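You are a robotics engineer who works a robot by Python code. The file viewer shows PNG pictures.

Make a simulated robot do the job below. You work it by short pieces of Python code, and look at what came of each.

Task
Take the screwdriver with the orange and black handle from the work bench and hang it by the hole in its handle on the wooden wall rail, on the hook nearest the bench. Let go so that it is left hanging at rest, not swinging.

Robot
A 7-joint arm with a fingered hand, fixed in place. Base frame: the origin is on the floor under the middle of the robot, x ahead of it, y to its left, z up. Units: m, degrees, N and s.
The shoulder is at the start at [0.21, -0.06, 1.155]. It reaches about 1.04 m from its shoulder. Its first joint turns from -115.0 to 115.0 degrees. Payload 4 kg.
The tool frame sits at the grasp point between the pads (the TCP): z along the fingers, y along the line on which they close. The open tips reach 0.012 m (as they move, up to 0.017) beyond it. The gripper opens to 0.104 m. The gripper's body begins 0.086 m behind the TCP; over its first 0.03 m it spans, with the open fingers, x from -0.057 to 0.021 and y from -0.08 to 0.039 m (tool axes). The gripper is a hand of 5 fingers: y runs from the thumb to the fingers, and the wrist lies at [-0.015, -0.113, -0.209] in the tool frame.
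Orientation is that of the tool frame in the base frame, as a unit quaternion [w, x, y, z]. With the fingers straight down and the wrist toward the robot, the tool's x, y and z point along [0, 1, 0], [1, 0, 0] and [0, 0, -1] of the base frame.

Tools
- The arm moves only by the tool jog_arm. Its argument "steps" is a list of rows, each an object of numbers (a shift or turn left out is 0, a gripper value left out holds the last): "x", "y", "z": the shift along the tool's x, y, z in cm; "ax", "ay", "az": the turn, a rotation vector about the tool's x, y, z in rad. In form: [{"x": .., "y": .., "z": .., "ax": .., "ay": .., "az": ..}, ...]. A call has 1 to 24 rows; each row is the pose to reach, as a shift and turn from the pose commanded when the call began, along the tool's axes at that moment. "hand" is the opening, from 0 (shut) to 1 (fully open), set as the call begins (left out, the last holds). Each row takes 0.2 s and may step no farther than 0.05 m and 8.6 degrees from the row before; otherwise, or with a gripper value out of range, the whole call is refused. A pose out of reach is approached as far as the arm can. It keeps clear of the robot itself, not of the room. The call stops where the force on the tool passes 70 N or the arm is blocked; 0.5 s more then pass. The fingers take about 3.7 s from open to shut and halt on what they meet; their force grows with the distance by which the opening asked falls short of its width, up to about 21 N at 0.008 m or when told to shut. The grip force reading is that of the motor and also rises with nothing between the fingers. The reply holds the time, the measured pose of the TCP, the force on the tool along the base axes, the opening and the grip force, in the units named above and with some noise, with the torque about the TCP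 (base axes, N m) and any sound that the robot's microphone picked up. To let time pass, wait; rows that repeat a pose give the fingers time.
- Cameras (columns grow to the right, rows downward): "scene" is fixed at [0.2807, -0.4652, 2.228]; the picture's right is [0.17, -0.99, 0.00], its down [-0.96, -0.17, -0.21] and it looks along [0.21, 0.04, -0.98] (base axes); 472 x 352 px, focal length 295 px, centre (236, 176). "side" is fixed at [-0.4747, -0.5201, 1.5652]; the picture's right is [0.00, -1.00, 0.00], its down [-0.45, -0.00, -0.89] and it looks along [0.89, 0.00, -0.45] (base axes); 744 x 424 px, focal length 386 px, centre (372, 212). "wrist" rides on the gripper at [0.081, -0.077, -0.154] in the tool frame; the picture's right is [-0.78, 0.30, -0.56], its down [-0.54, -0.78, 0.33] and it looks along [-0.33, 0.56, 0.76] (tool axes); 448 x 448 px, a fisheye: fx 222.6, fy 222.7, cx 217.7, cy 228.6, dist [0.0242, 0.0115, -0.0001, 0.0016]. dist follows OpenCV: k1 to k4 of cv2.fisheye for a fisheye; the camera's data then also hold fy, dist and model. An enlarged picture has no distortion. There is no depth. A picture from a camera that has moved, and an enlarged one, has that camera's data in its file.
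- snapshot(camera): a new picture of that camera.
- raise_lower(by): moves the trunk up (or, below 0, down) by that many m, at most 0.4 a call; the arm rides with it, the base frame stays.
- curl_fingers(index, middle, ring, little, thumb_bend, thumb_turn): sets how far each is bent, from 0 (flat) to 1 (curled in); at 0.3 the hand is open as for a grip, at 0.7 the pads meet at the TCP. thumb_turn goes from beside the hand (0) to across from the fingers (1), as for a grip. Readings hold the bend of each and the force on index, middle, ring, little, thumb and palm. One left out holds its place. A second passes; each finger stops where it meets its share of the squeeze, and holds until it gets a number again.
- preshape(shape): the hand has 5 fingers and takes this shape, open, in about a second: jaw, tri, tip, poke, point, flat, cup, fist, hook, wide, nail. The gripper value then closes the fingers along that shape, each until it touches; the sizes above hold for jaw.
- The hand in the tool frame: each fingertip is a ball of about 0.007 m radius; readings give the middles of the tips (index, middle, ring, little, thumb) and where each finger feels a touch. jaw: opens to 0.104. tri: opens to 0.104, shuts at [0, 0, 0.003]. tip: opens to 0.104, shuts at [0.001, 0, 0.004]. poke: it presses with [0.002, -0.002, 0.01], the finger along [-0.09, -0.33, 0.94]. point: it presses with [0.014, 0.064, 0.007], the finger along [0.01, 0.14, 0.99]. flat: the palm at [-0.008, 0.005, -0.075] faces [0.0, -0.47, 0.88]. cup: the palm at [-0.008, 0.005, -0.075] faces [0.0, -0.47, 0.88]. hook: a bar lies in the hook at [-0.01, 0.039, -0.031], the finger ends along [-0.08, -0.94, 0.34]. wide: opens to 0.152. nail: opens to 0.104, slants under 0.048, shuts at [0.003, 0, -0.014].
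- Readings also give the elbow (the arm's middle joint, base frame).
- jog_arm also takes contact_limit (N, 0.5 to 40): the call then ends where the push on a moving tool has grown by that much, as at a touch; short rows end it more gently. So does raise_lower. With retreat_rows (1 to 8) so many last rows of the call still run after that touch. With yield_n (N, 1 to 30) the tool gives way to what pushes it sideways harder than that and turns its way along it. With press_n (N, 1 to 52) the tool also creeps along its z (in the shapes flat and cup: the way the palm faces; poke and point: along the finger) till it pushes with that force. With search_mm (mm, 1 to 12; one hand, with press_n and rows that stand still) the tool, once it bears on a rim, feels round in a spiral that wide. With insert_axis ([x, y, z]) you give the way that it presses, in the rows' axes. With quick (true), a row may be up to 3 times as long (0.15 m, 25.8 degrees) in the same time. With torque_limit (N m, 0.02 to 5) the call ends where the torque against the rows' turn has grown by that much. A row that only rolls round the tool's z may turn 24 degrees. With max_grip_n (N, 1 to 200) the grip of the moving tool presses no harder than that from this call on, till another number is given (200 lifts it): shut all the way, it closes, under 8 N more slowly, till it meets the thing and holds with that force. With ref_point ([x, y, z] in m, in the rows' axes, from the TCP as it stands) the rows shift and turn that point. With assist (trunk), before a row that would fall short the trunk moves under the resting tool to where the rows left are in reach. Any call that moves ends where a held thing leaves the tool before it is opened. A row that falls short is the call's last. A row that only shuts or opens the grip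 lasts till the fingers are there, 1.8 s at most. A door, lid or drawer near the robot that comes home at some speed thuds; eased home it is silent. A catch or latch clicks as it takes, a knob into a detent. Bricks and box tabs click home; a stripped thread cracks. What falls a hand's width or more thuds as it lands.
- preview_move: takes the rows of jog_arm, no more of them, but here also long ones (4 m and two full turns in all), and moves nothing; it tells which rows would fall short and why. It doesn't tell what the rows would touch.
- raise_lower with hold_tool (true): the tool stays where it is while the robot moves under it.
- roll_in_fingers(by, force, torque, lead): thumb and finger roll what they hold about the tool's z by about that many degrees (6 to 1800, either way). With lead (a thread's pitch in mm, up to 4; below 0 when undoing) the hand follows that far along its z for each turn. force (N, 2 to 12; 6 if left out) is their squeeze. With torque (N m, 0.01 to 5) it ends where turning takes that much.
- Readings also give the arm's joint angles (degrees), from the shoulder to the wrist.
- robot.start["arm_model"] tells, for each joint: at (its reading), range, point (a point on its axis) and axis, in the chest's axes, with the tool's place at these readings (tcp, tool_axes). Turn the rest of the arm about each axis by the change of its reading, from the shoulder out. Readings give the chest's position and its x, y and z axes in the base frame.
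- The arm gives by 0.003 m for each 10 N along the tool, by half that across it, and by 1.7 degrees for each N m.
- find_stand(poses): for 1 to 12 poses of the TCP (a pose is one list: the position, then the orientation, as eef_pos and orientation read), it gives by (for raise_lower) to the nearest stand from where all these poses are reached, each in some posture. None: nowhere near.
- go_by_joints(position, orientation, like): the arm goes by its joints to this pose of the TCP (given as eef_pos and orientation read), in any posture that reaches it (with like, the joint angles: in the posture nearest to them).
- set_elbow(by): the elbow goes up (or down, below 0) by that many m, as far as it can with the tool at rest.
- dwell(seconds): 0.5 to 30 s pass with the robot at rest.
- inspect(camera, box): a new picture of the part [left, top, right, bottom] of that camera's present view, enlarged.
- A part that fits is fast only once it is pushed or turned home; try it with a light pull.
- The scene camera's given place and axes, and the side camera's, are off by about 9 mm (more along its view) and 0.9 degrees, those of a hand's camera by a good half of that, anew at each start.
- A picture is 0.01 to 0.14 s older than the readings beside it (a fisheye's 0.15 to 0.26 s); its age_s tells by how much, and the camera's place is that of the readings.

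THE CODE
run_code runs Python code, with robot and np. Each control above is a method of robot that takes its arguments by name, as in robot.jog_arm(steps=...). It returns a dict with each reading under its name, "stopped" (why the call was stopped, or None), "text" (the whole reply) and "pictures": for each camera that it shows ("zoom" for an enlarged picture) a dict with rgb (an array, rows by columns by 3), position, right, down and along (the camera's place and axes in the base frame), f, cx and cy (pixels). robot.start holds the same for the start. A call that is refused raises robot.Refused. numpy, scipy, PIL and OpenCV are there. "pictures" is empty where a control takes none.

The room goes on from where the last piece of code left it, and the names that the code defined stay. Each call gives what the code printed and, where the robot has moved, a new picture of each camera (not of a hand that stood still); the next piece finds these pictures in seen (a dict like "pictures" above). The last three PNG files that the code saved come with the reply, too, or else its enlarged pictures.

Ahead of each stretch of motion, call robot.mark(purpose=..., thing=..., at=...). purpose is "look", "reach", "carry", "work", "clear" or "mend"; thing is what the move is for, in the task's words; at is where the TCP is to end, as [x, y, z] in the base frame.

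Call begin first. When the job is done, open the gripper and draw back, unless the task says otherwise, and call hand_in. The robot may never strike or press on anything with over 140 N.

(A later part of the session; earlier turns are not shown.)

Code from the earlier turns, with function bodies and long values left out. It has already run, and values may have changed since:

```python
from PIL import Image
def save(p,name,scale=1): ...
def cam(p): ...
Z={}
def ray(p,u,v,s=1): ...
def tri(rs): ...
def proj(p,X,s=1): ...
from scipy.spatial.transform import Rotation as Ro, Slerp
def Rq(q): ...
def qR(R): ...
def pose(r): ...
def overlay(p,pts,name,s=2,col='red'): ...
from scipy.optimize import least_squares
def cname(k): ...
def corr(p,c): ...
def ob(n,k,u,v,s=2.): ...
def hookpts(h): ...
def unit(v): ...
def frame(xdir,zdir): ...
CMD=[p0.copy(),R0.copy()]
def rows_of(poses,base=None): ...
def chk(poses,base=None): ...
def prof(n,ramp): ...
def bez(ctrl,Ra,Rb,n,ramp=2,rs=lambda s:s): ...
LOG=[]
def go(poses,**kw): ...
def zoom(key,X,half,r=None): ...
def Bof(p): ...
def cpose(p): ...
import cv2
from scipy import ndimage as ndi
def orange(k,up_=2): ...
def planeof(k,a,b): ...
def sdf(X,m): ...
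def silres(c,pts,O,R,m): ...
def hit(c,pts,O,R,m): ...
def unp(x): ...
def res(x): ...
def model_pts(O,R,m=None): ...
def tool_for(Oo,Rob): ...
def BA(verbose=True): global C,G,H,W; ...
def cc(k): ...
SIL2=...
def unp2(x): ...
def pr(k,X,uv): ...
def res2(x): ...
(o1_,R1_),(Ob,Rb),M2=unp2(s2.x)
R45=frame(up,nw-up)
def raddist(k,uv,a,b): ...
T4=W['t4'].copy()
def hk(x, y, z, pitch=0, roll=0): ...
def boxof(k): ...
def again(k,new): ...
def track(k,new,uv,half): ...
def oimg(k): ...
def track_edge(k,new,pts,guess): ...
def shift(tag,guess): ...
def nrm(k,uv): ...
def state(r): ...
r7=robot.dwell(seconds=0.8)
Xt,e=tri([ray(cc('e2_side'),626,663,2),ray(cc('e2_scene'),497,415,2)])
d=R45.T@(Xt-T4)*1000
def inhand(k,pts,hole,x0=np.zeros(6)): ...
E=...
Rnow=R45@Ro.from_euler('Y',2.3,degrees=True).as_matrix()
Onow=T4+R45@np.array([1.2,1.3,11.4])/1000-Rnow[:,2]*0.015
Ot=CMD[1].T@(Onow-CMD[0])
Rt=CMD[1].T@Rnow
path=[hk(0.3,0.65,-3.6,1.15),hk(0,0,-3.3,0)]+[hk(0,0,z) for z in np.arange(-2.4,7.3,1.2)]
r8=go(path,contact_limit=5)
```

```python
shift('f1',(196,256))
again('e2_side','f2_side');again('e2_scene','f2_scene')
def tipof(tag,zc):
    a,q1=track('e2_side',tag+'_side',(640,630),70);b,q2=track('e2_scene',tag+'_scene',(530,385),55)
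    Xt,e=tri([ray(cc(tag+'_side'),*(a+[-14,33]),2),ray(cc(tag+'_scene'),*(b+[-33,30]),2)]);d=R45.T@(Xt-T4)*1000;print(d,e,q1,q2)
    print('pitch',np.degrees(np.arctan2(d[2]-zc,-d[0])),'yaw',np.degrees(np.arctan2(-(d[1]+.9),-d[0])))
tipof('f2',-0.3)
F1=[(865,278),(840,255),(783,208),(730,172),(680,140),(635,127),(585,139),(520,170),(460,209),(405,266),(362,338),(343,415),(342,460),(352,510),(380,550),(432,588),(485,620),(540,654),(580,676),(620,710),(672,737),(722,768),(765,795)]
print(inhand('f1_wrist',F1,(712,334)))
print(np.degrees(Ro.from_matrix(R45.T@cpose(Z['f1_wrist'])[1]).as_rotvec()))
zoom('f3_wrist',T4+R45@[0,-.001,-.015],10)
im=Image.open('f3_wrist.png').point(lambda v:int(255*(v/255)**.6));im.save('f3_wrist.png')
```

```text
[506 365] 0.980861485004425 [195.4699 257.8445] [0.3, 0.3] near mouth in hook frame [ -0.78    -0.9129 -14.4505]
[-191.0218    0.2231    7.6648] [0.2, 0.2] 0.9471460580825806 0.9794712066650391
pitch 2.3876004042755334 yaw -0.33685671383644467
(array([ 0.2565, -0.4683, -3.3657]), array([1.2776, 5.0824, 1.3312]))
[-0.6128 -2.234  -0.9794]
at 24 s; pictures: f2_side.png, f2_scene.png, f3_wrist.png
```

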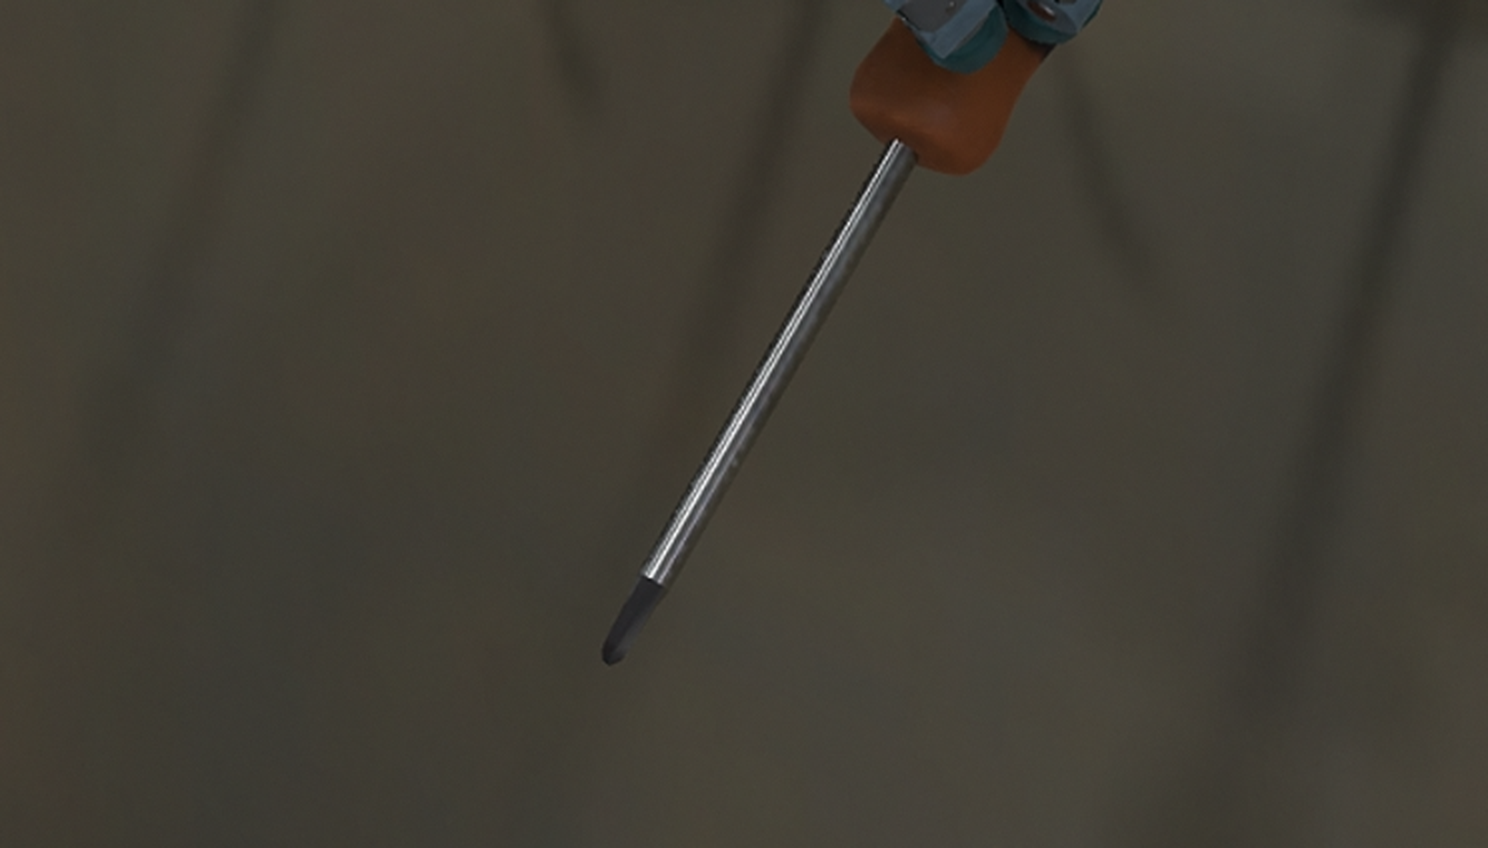

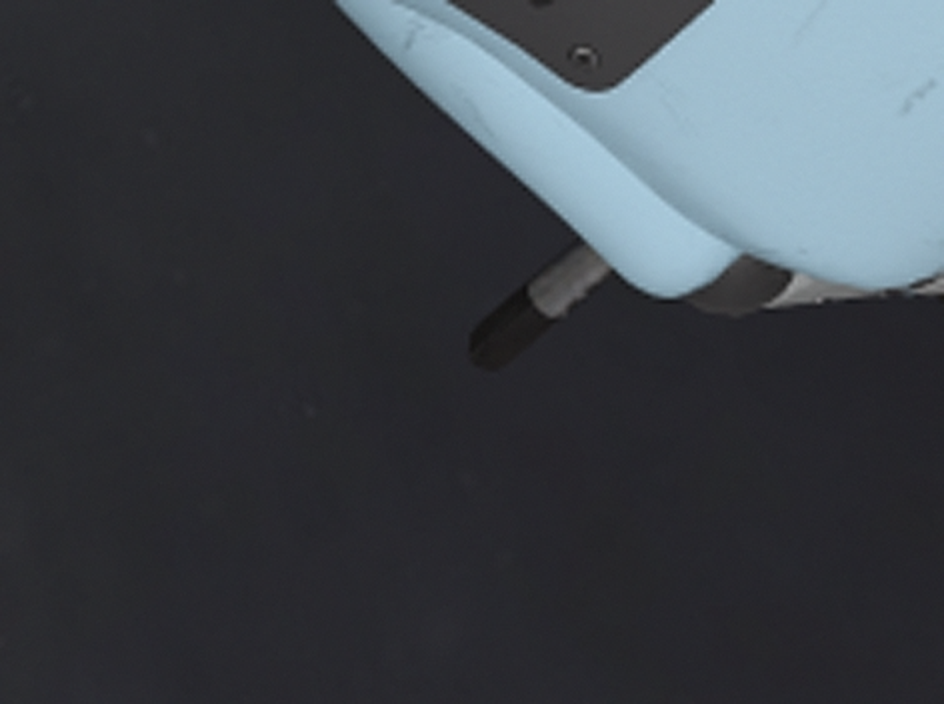

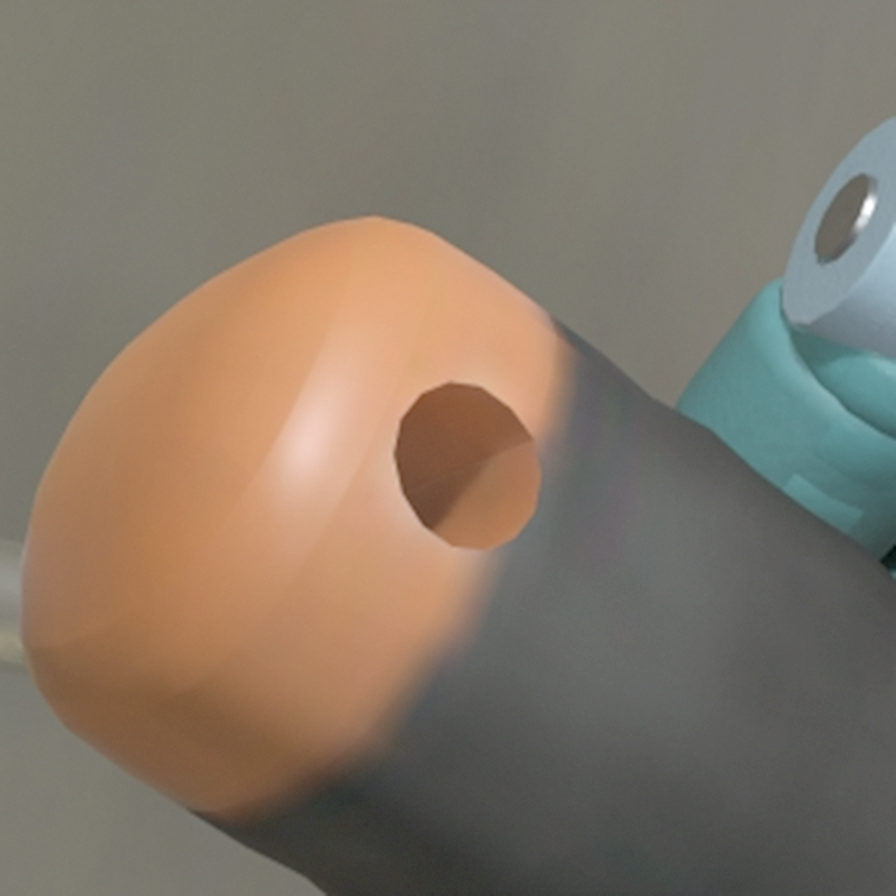

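```python
def stack(k,n=6):
    return Z[k]['rgb'].astype(float)
def crop(k,uv,half,sc):
    im=Z[k]['rgb'].astype(np.float32);u,v=uv[0]/2,uv[1]/2
    Mx=np.array([[1/sc,0,u-half-.5+.5/sc],[0,1/sc,v-half-.5+.5/sc]]);return cv2.warpAffine(im,Mx,(int(2*half*sc),)*2,flags=cv2.INTER_CUBIC|cv2.WARP_INVERSE_MAP)
out=[]
for k,uv,half in [('f3_wrist',(468,466),50),('e_wrist',(687,337.5),40),('b_wrist',(659,355),40)]:
    g=np.log(crop(k,uv,half,250/half)[...,0]+5);g=ndi.gaussian_filter(g,4)
    a=np.clip((g-np.percentile(g,1))/(np.percentile(g,70)-np.percentile(g,1)),0,1)*255
    gm=ndi.gaussian_gradient_magnitude(g,3);b=np.clip(gm/0.012,0,1)*255
    out.append(np.vstack([a,b]))
    c=corr(Z[k],C['wrist']);p,R=cpose(Z[k]);rv={'f3_wrist':[1.28,4.6,1.3],'e_wrist':[1.2,2.3,0],'b_wrist':[1.2,.2,1.2]}[k]
    zz=R@Ro.from_rotvec(np.radians(rv)).as_matrix()[:,2];o,d=ray(c,*uv,2);X=o+d*.175;dd=proj(c,X+zz*.01,2)-proj(c,X,2);print(k,dd,np.degrees(np.arctan2(dd[1],-dd[0])))
Image.fromarray(np.hstack(out).astype(np.uint8)).save('bore.png')
```

```text
f3_wrist [-104.3198   46.1738] 23.87500749638988
e_wrist [-81.1347  40.6793] 26.628265662731845
b_wrist [-76.2794  44.5427] 30.28243638201451
at 24 s; pictures: bore.png
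```

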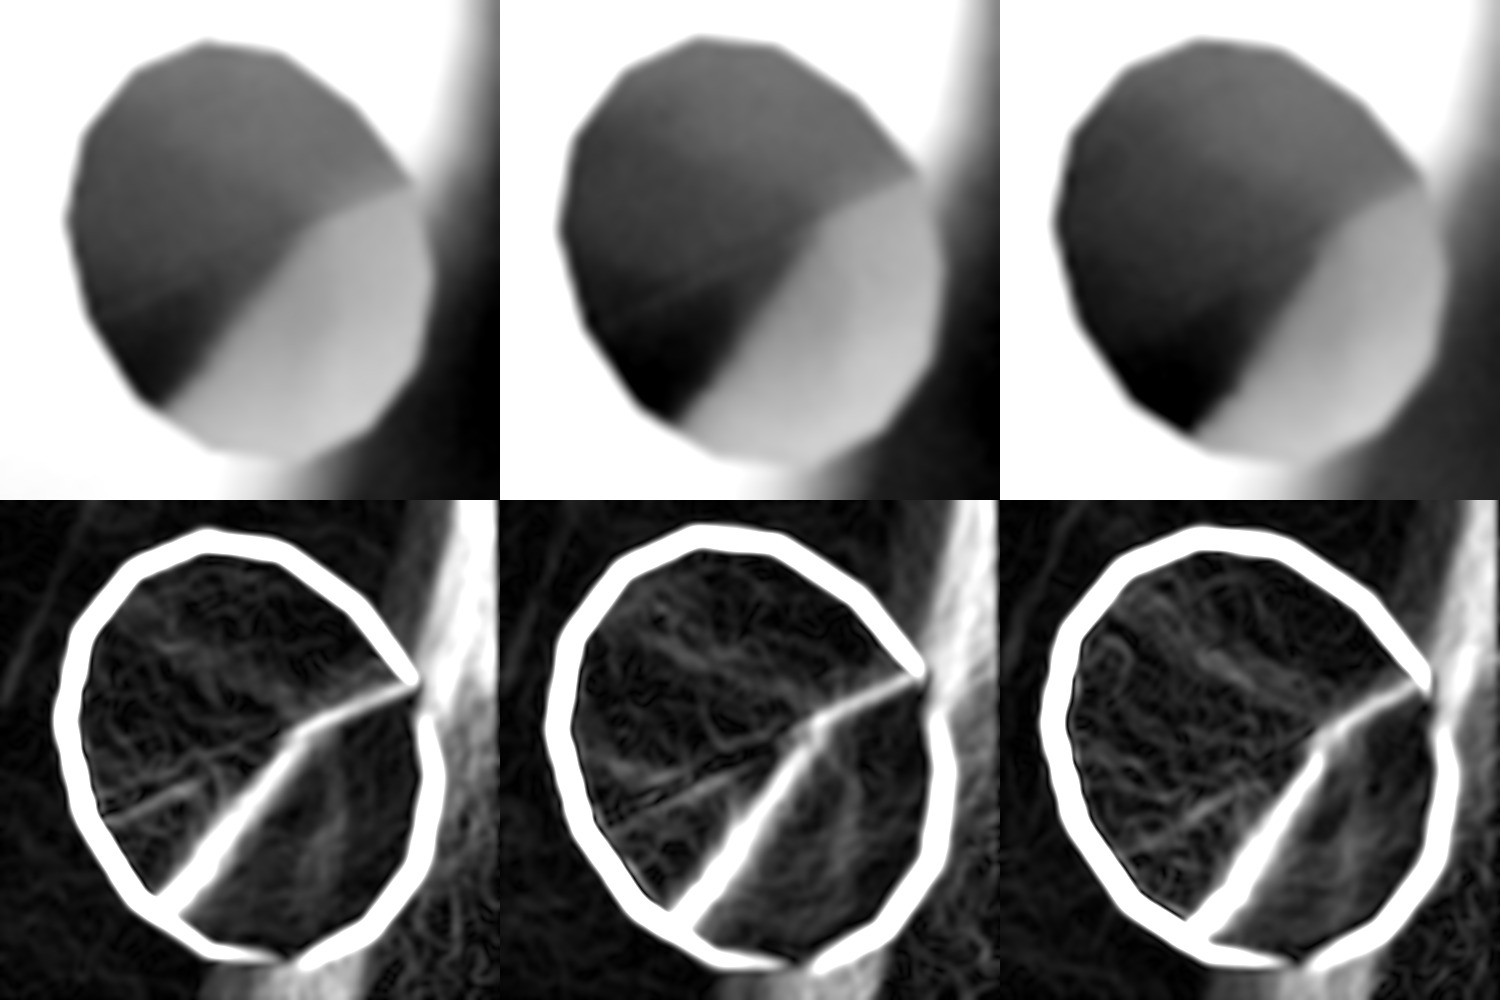

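```python
r9=robot.dwell(seconds=1.0);LOG.append(r9);print(r9['text']);state(r9)
```

```text
clock: 25.2
eef_pos: [0.5121, -0.5496, 1.2989]
orientation: [0.149, 0.863, -0.35, 0.332]
contact_force: [-1.3, 2.7, -1.3]
mean force: [-0.83, 2.91, -1.49]
ft_torque: [-0.08, -0.05, 0.07]
width: 0.0222
grasp_force: 20.8
shape: jaw
bend: [0.61, 0.61, 0.63, 0.65, 0.59, 1.0]
finger forces: [11.0, 5.7, 2.3, 0.0, 20.4, 0.0]
fingertips: [[0.004, 0.0186, 0.0039], [-0.0107, 0.0186, 0.0045], [-0.0271, 0.0168, 0.0008], [-0.0419, 0.0164, -0.0118], [0.0007, -0.0223, 0.0027]]
touch: [[0.0046, 0.0155, 0.0031], [-0.0104, 0.0143, 0.0037], [-0.0268, 0.0125, 0.0025], -, [-0.0003, -0.0175, 0.0032]]
joint angles: [62.8, 1.7, 15.8, 115.6, -67.6, 40.2, 148.1]
elbow: [0.2432, -0.0996, 1.5757]
trunk travel left (down, up): [-0.69, 0.22]
chest position: [0.2113, -0.0014, 1.1543]
chest axes: [[1.0, 0.0, -0.0006], [0.0, 1.0, 0.0005], [0.0006, -0.0005, 1.0]]
hole(read) in hook frame [-0.5423  0.2147  3.6296] rot [-0.0667 -0.1725 -0.0756] F [-2.9249 -1.4674 -0.8178] T [ 0.0346  0.092  -0.0644]
at 25 s; pictures: scene, wrist, side
```

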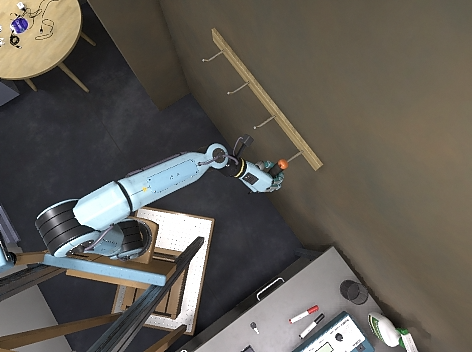

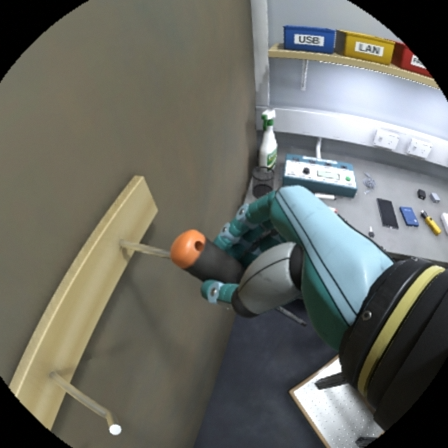

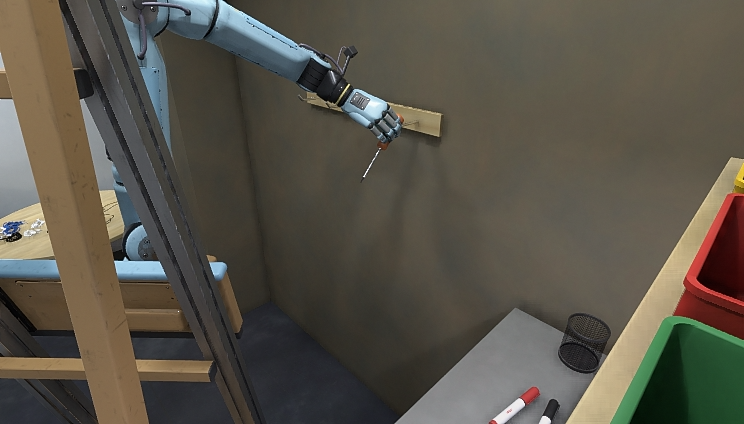

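```python
def rebase(zcmd,far,pitch):
    global Ot,Rt
    if zcmd is not None: CMD[:]=hk(0,0,zcmd)
    Rnow=R45@Ro.from_euler('Y',pitch,degrees=True).as_matrix()
    Onow=T4+R45@np.array(far)/1000-Rnow[:,2]*0.015
    Ot=CMD[1].T@(Onow-CMD[0]);Rt=CMD[1].T@Rnow
rebase(2.3,[1.3,1.3,15.35],2.3)
path=[hk(.35,.65,.35,1.1),hk(0,0,.35,-0.3)]+[hk(0,0,.35,-0.3)]*4
robot.mark(purpose='carry',thing='screwdriver with the orange and black handle',at=[float(x) for x in path[-1][0]])
r10=go(path);state(r10)
LASTD=[np.array([195.,257.])]
def measure(tag,guess=None):
    again('e2_side',tag+'t_side');again('e2_scene',tag+'t_scene');again('b_scene',tag+'_scene');again('b_side',tag+'_side')
    a,qa=track('b_scene',tag+'_scene',(348,417),55)
    cs=max(orange(tag+'_side'),key=len) if guess is None else None
    im=oimg(tag+'_side');m=(im[...,0]-im[...,1])/(im[...,0]+im[...,1]+10)>.2;m[:,:500]=0;lab,n=ndi.label(m);m=lab==1+np.argmax(ndi.sum(m,lab,range(1,n+1)));vv,uu=np.nonzero(m)
    d=track_edge('b_side',tag+'_side',SIL2['b_side'][1:-1],(uu.max()-839,vv.min()-126))
    Xa=Ob+Rb@M2['h'];b0=proj(cc('b_side'),Xa,2)
    X0,_=tri([ray(cc('b_scene'),348,417,2),ray(cc('b_side'),*b0,2)])
    X1,e=tri([ray(cc(tag+'_scene'),*a,2),ray(cc(tag+'_side'),*(b0+d),2)]);nm=R45.T@(Xa+X1-X0-T4)*1000
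    print(a,qa,d,e,'near mouth in hook frame',nm);tipof(tag+'t',nm[2]+14.8)
    zoom(tag+'_wrist',T4+R45@[0,-.001,(nm[2]+10)/1000],30);return nm
nm=measure('g1',1)
```

```text
clock: 26.4
eef_pos: [0.5119, -0.5471, 1.2992]
orientation: [0.14, 0.871, -0.352, 0.314]
contact_force: [0.5, -0.3, -1.9]
mean force: [-0.12, -0.32, -0.66]
ft_torque: [-0.03, -0.03, 0.0]
width: 0.0228
grasp_force: 20.9
shape: jaw
bend: [0.61, 0.61, 0.64, 0.65, 0.59, 1.0]
finger forces: [12.4, 6.5, 1.5, 0.0, 20.1, 0.1]
fingertips: [[0.0052, 0.019, 0.0036], [-0.0112, 0.019, 0.0046], [-0.0271, 0.0168, 0.0008], [-0.0419, 0.0164, -0.0118], [0.0015, -0.021, 0.0027]]
touch: [[0.0049, 0.0149, 0.0045], [-0.01, 0.0137, 0.0036], [-0.025, 0.0118, 0.0018], -, [0.0013, -0.0174, 0.0036]]
joint angles: [62.7, 2.0, 16.0, 114.2, -64.1, 42.0, 143.3]
elbow: [0.2441, -0.1026, 1.5739]
joints allow a turn about the tool's z of: [150.0, -50.0]
trunk travel left (down, up): [-0.69, 0.22]
chest position: [0.2113, -0.0016, 1.1543]
chest axes: [[1.0, 0.0, -0.0007], [0.0, 1.0, 0.0007], [0.0007, -0.0007, 1.0]]
hole(read) in hook frame [-1.22   -0.1558  1.5218] rot [ 0.1145 -0.3569 -0.1214] F [-0.3664  0.3109  0.567 ] T [0.     0.0424 0.    ]
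[515 360] 0.9818350672721863 [199.0538 264.2359] [0.6, 0.6] near mouth in hook frame [ -0.479   -1.1187 -12.962 ]
[-190.8501   -4.5315   -3.3449] [0.0, 0.0] 0.8524733781814575 0.9586525559425354
pitch -1.555597511828006 yaw 1.0901040887072866
at 26 s; pictures: scene, wrist, side, g1_scene.png, g1_side.png, g1_wrist.png
```

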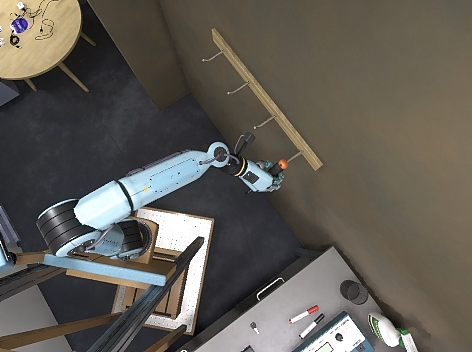

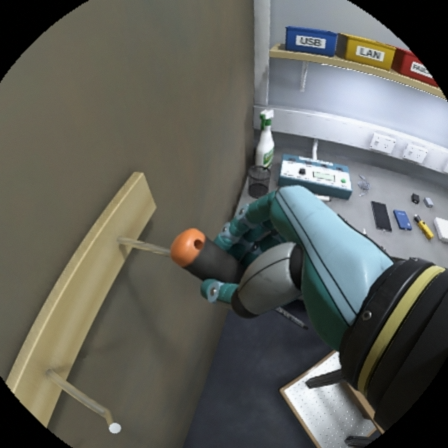

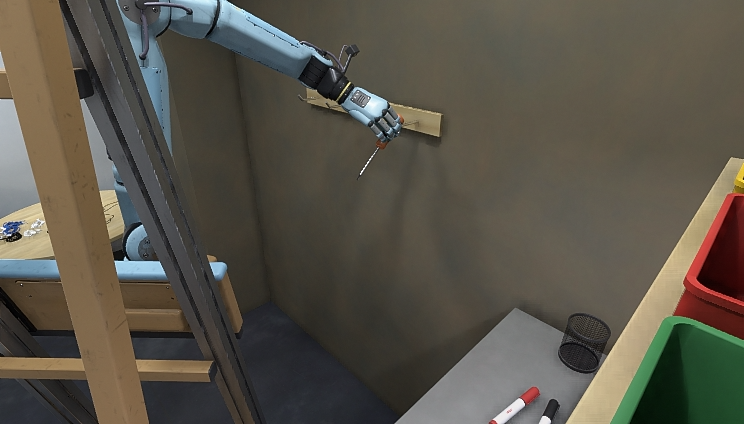

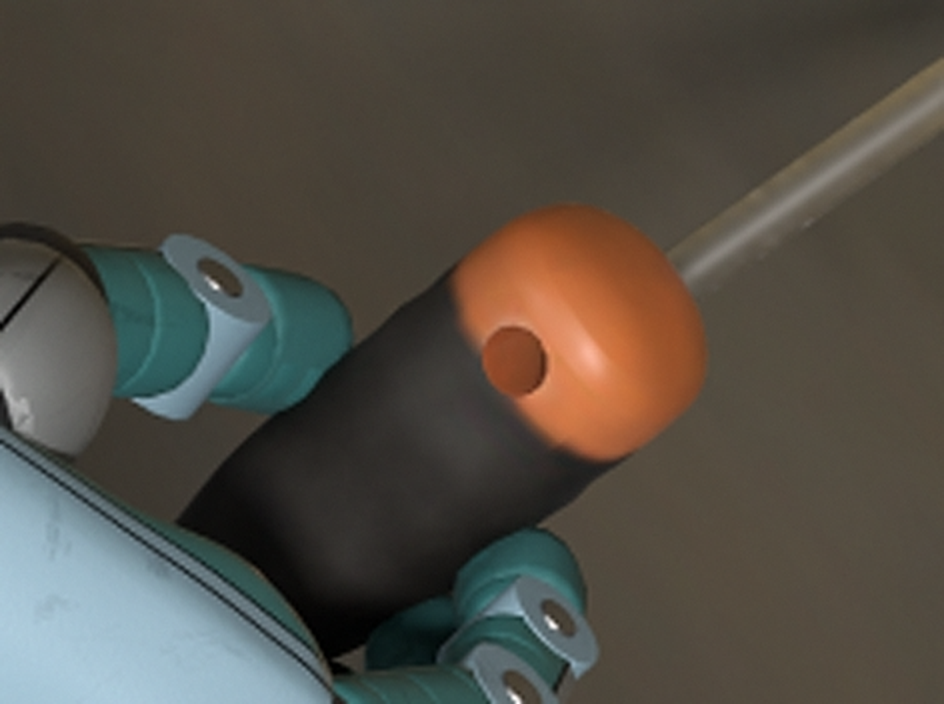

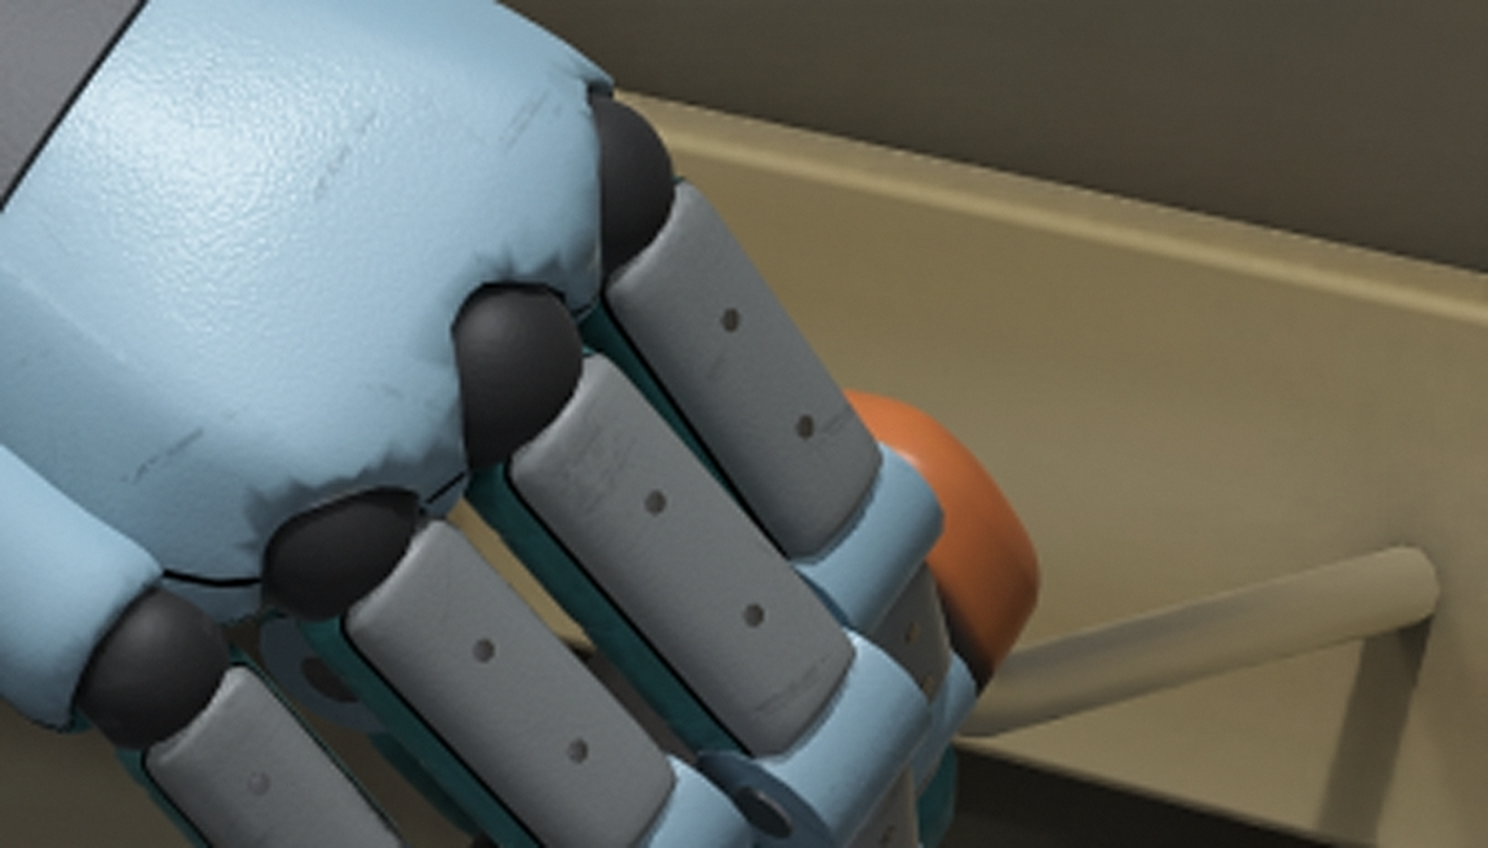

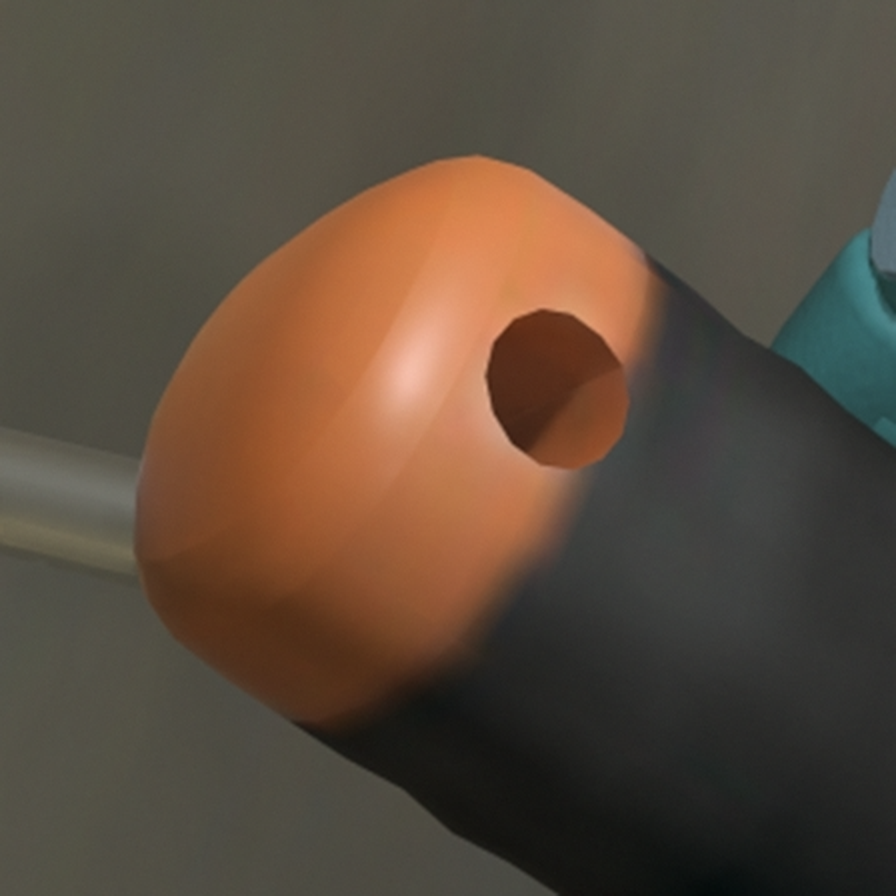

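```python
rebase(None,[0,0,16.5],-1.3)
path=[hk(.34,0,z,-1.3) for z in np.arange(2.5,9.6,1.0)];path+=[path[-1]]*3
robot.mark(purpose='carry',thing='screwdriver with the orange and black handle',at=[float(x) for x in path[-1][0]])
r11=go(path,contact_limit=4);state(r11)
nm=measure('g2',1)
```

```text
clock: 28.8
eef_pos: [0.5158, -0.5505, 1.2942]
orientation: [0.139, 0.871, -0.352, 0.314]
contact_force: [-0.2, -0.8, -0.6]
mean force: [-0.15, 0.36, -0.83]
ft_torque: [-0.04, -0.01, 0.03]
width: 0.0228
grasp_force: 20.6
shape: jaw
bend: [0.61, 0.61, 0.63, 0.65, 0.59, 1.0]
finger forces: [11.5, 6.9, 1.9, 0.0, 20.1, 0.1]
fingertips: [[0.0046, 0.0192, 0.0038], [-0.0112, 0.019, 0.0046], [-0.027, 0.0166, -0.0004], [-0.0419, 0.0164, -0.0118], [0.0007, -0.0223, 0.004]]
touch: [[0.0045, 0.0147, 0.004], [-0.0107, 0.0136, 0.0049], [-0.0262, 0.0116, 0.0014], -, [-0.0007, -0.0169, 0.0032]]
joint angles: [62.4, 3.0, 15.9, 113.8, -65.1, 41.9, 144.3]
elbow: [0.2503, -0.1083, 1.5735]
joints allow a turn about the tool's z of: [150.0, -40.0]
trunk travel left (down, up): [-0.69, 0.22]
chest position: [0.2113, -0.0016, 1.1543]
chest axes: [[1.0, 0.0, -0.0007], [0.0, 1.0, 0.0007], [0.0007, -0.0007, 1.0]]
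hole(read) in hook frame [-0.7722 -0.5064  9.885 ] rot [ 0.2094 -1.3989 -0.0789] F [-0.842  -0.148   0.3318] T [ 0.0062  0.0354 -0.0362]
[540 343] 0.8698663711547852 [229.1702 305.2061] [0.6, 0.6] near mouth in hook frame [-0.3567 -1.659  -5.8351]
[-190.7966   -0.8851    5.0931] [0.1, 0.1] 0.8877004981040955 0.9708170890808105
pitch -1.1625247670372614 yaw -0.004482274688726697
at 29 s; pictures: scene, wrist, side, g2_scene.png, g2_side.png, g2_wrist.png
```

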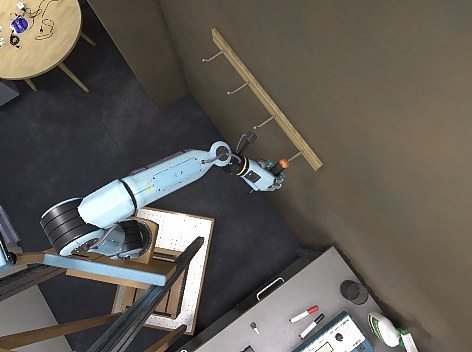

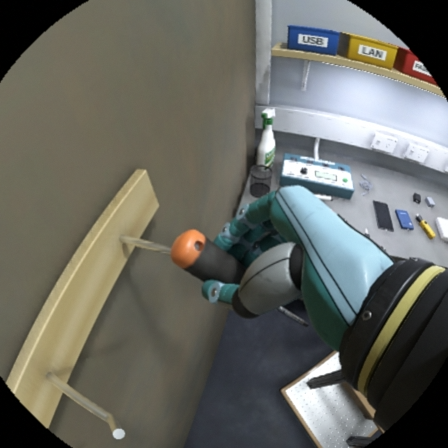

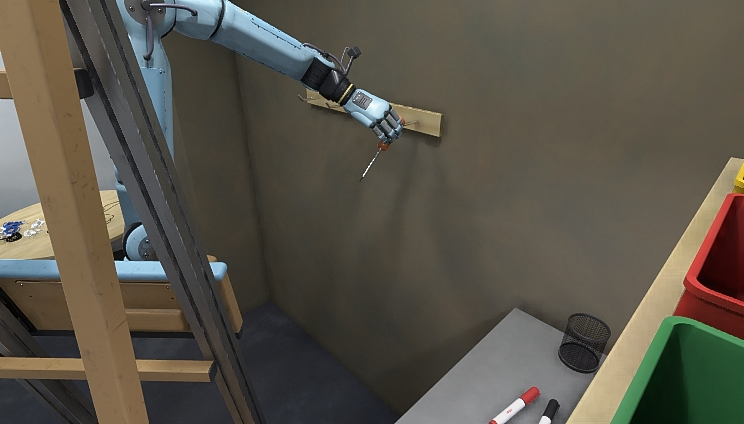

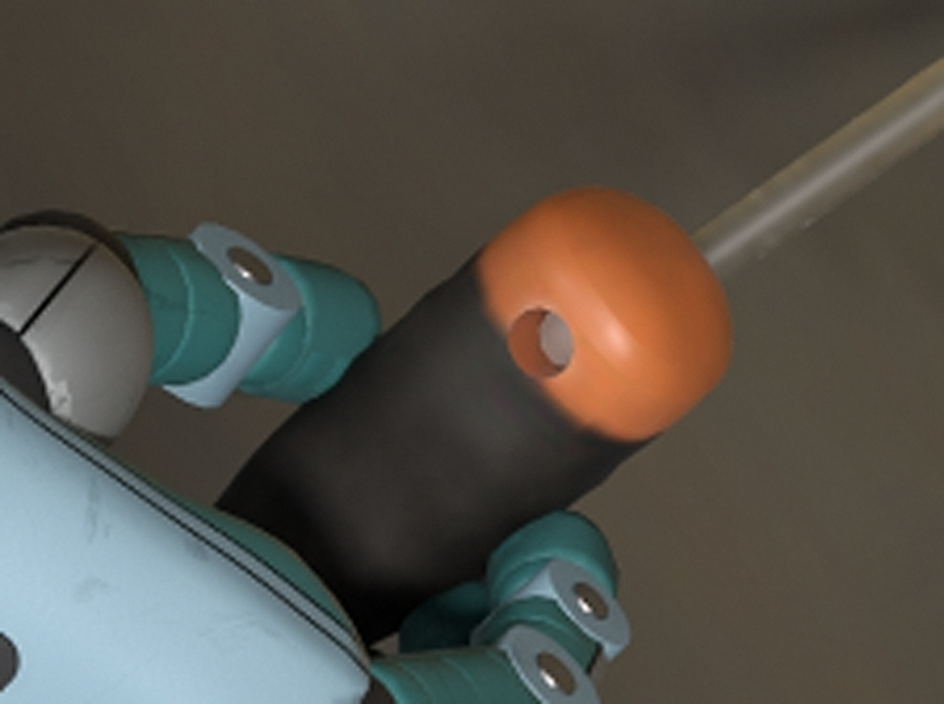

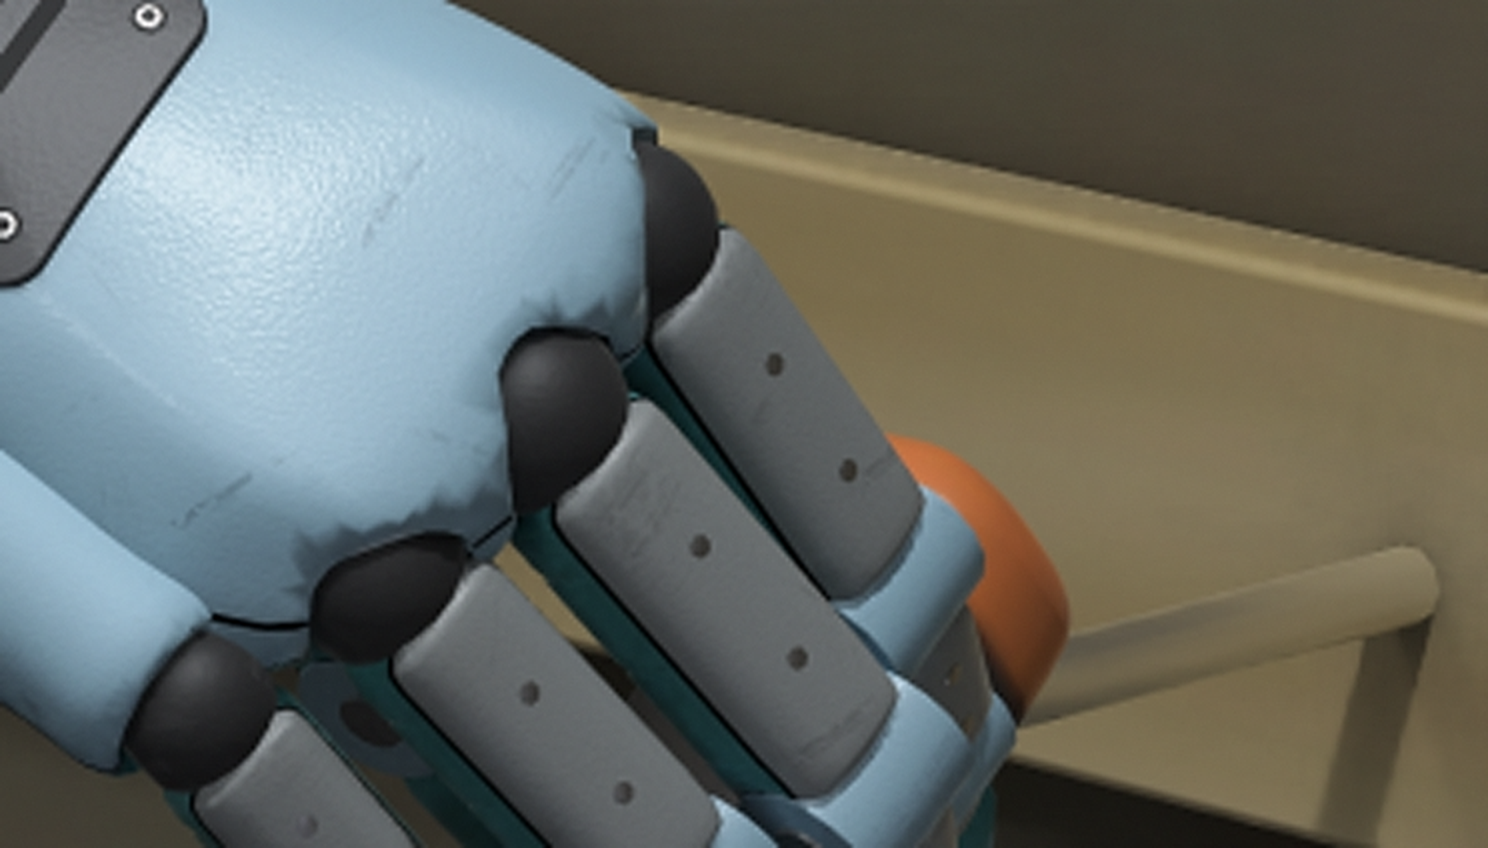

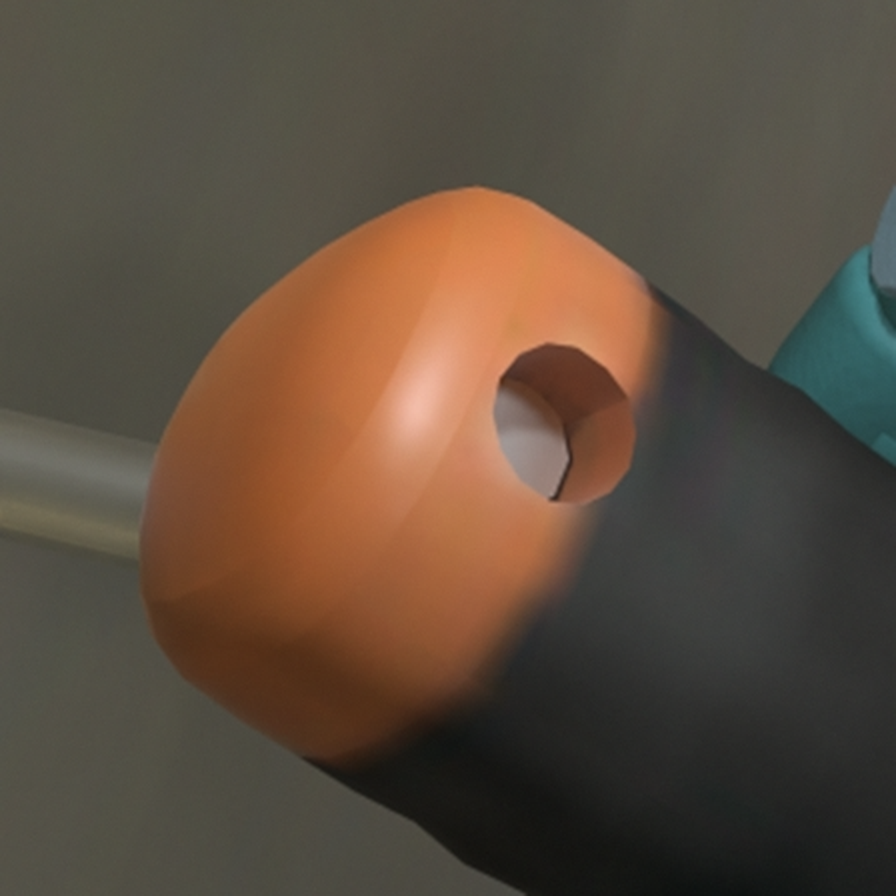

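```python
path=[hk(.34,0,z,-1.3) for z in np.arange(10.2,16,0.7)]
robot.mark(purpose='carry',thing='screwdriver with the orange and black handle',at=[float(x) for x in path[-1][0]])
r12=go(path,contact_limit=2.5);state(r12)
nm=measure('g3',1)
```

```text
clock: 31.1
eef_pos: [0.5183, -0.5551, 1.2907]
orientation: [0.141, 0.87, -0.353, 0.314]
contact_force: [-1.0, 0.4, 0.6]
ft_torque: [-0.05, 0.0, -0.03]
width: 0.0228
grasp_force: 21.3
shape: jaw
bend: [0.61, 0.61, 0.63, 0.65, 0.59, 1.0]
finger forces: [12.2, 7.1, 1.5, 0.1, 19.8, 0.0]
fingertips: [[0.0052, 0.0199, 0.0037], [-0.0112, 0.019, 0.0046], [-0.027, 0.0166, -0.0004], [-0.0419, 0.0164, -0.0118], [0.0004, -0.0211, 0.003]]
touch: [[0.0055, 0.0157, 0.0039], [-0.0111, 0.0142, 0.0047], [-0.0262, 0.012, 0.0032], -, [0.0005, -0.017, 0.0024]]
joint angles: [62.2, 3.8, 15.9, 113.7, -65.9, 41.9, 145.3]
elbow: [0.2486, -0.1154, 1.5742]
joints allow a turn about the tool's z of: [150.0, -40.0]
trunk travel left (down, up): [-0.69, 0.22]
chest position: [0.2112, -0.0015, 1.1543]
chest axes: [[1.0, 0.0, -0.0006], [0.0, 1.0, 0.0006], [0.0006, -0.0006, 1.0]]
hole(read) in hook frame [ 0.3182  1.0311 15.8508] rot [-0.0441 -1.2922 -0.0301] F [-0.2753  0.4255 -1.1239] T [-0.0462  0.0354 -0.0038]
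[553 337] 0.741843581199646 [247.9274 334.6057] [0.6, 0.6] near mouth in hook frame [-0.7982 -1.6721 -1.5197]
[-191.2715   -0.4443   13.5419] [0.1, 0.1] 0.9369284510612488 0.9755886197090149
pitch 0.07835769619243224 yaw -0.13650571243498635
at 31 s; pictures: scene, wrist, side, g3_scene.png, g3_side.png, g3_wrist.png
```

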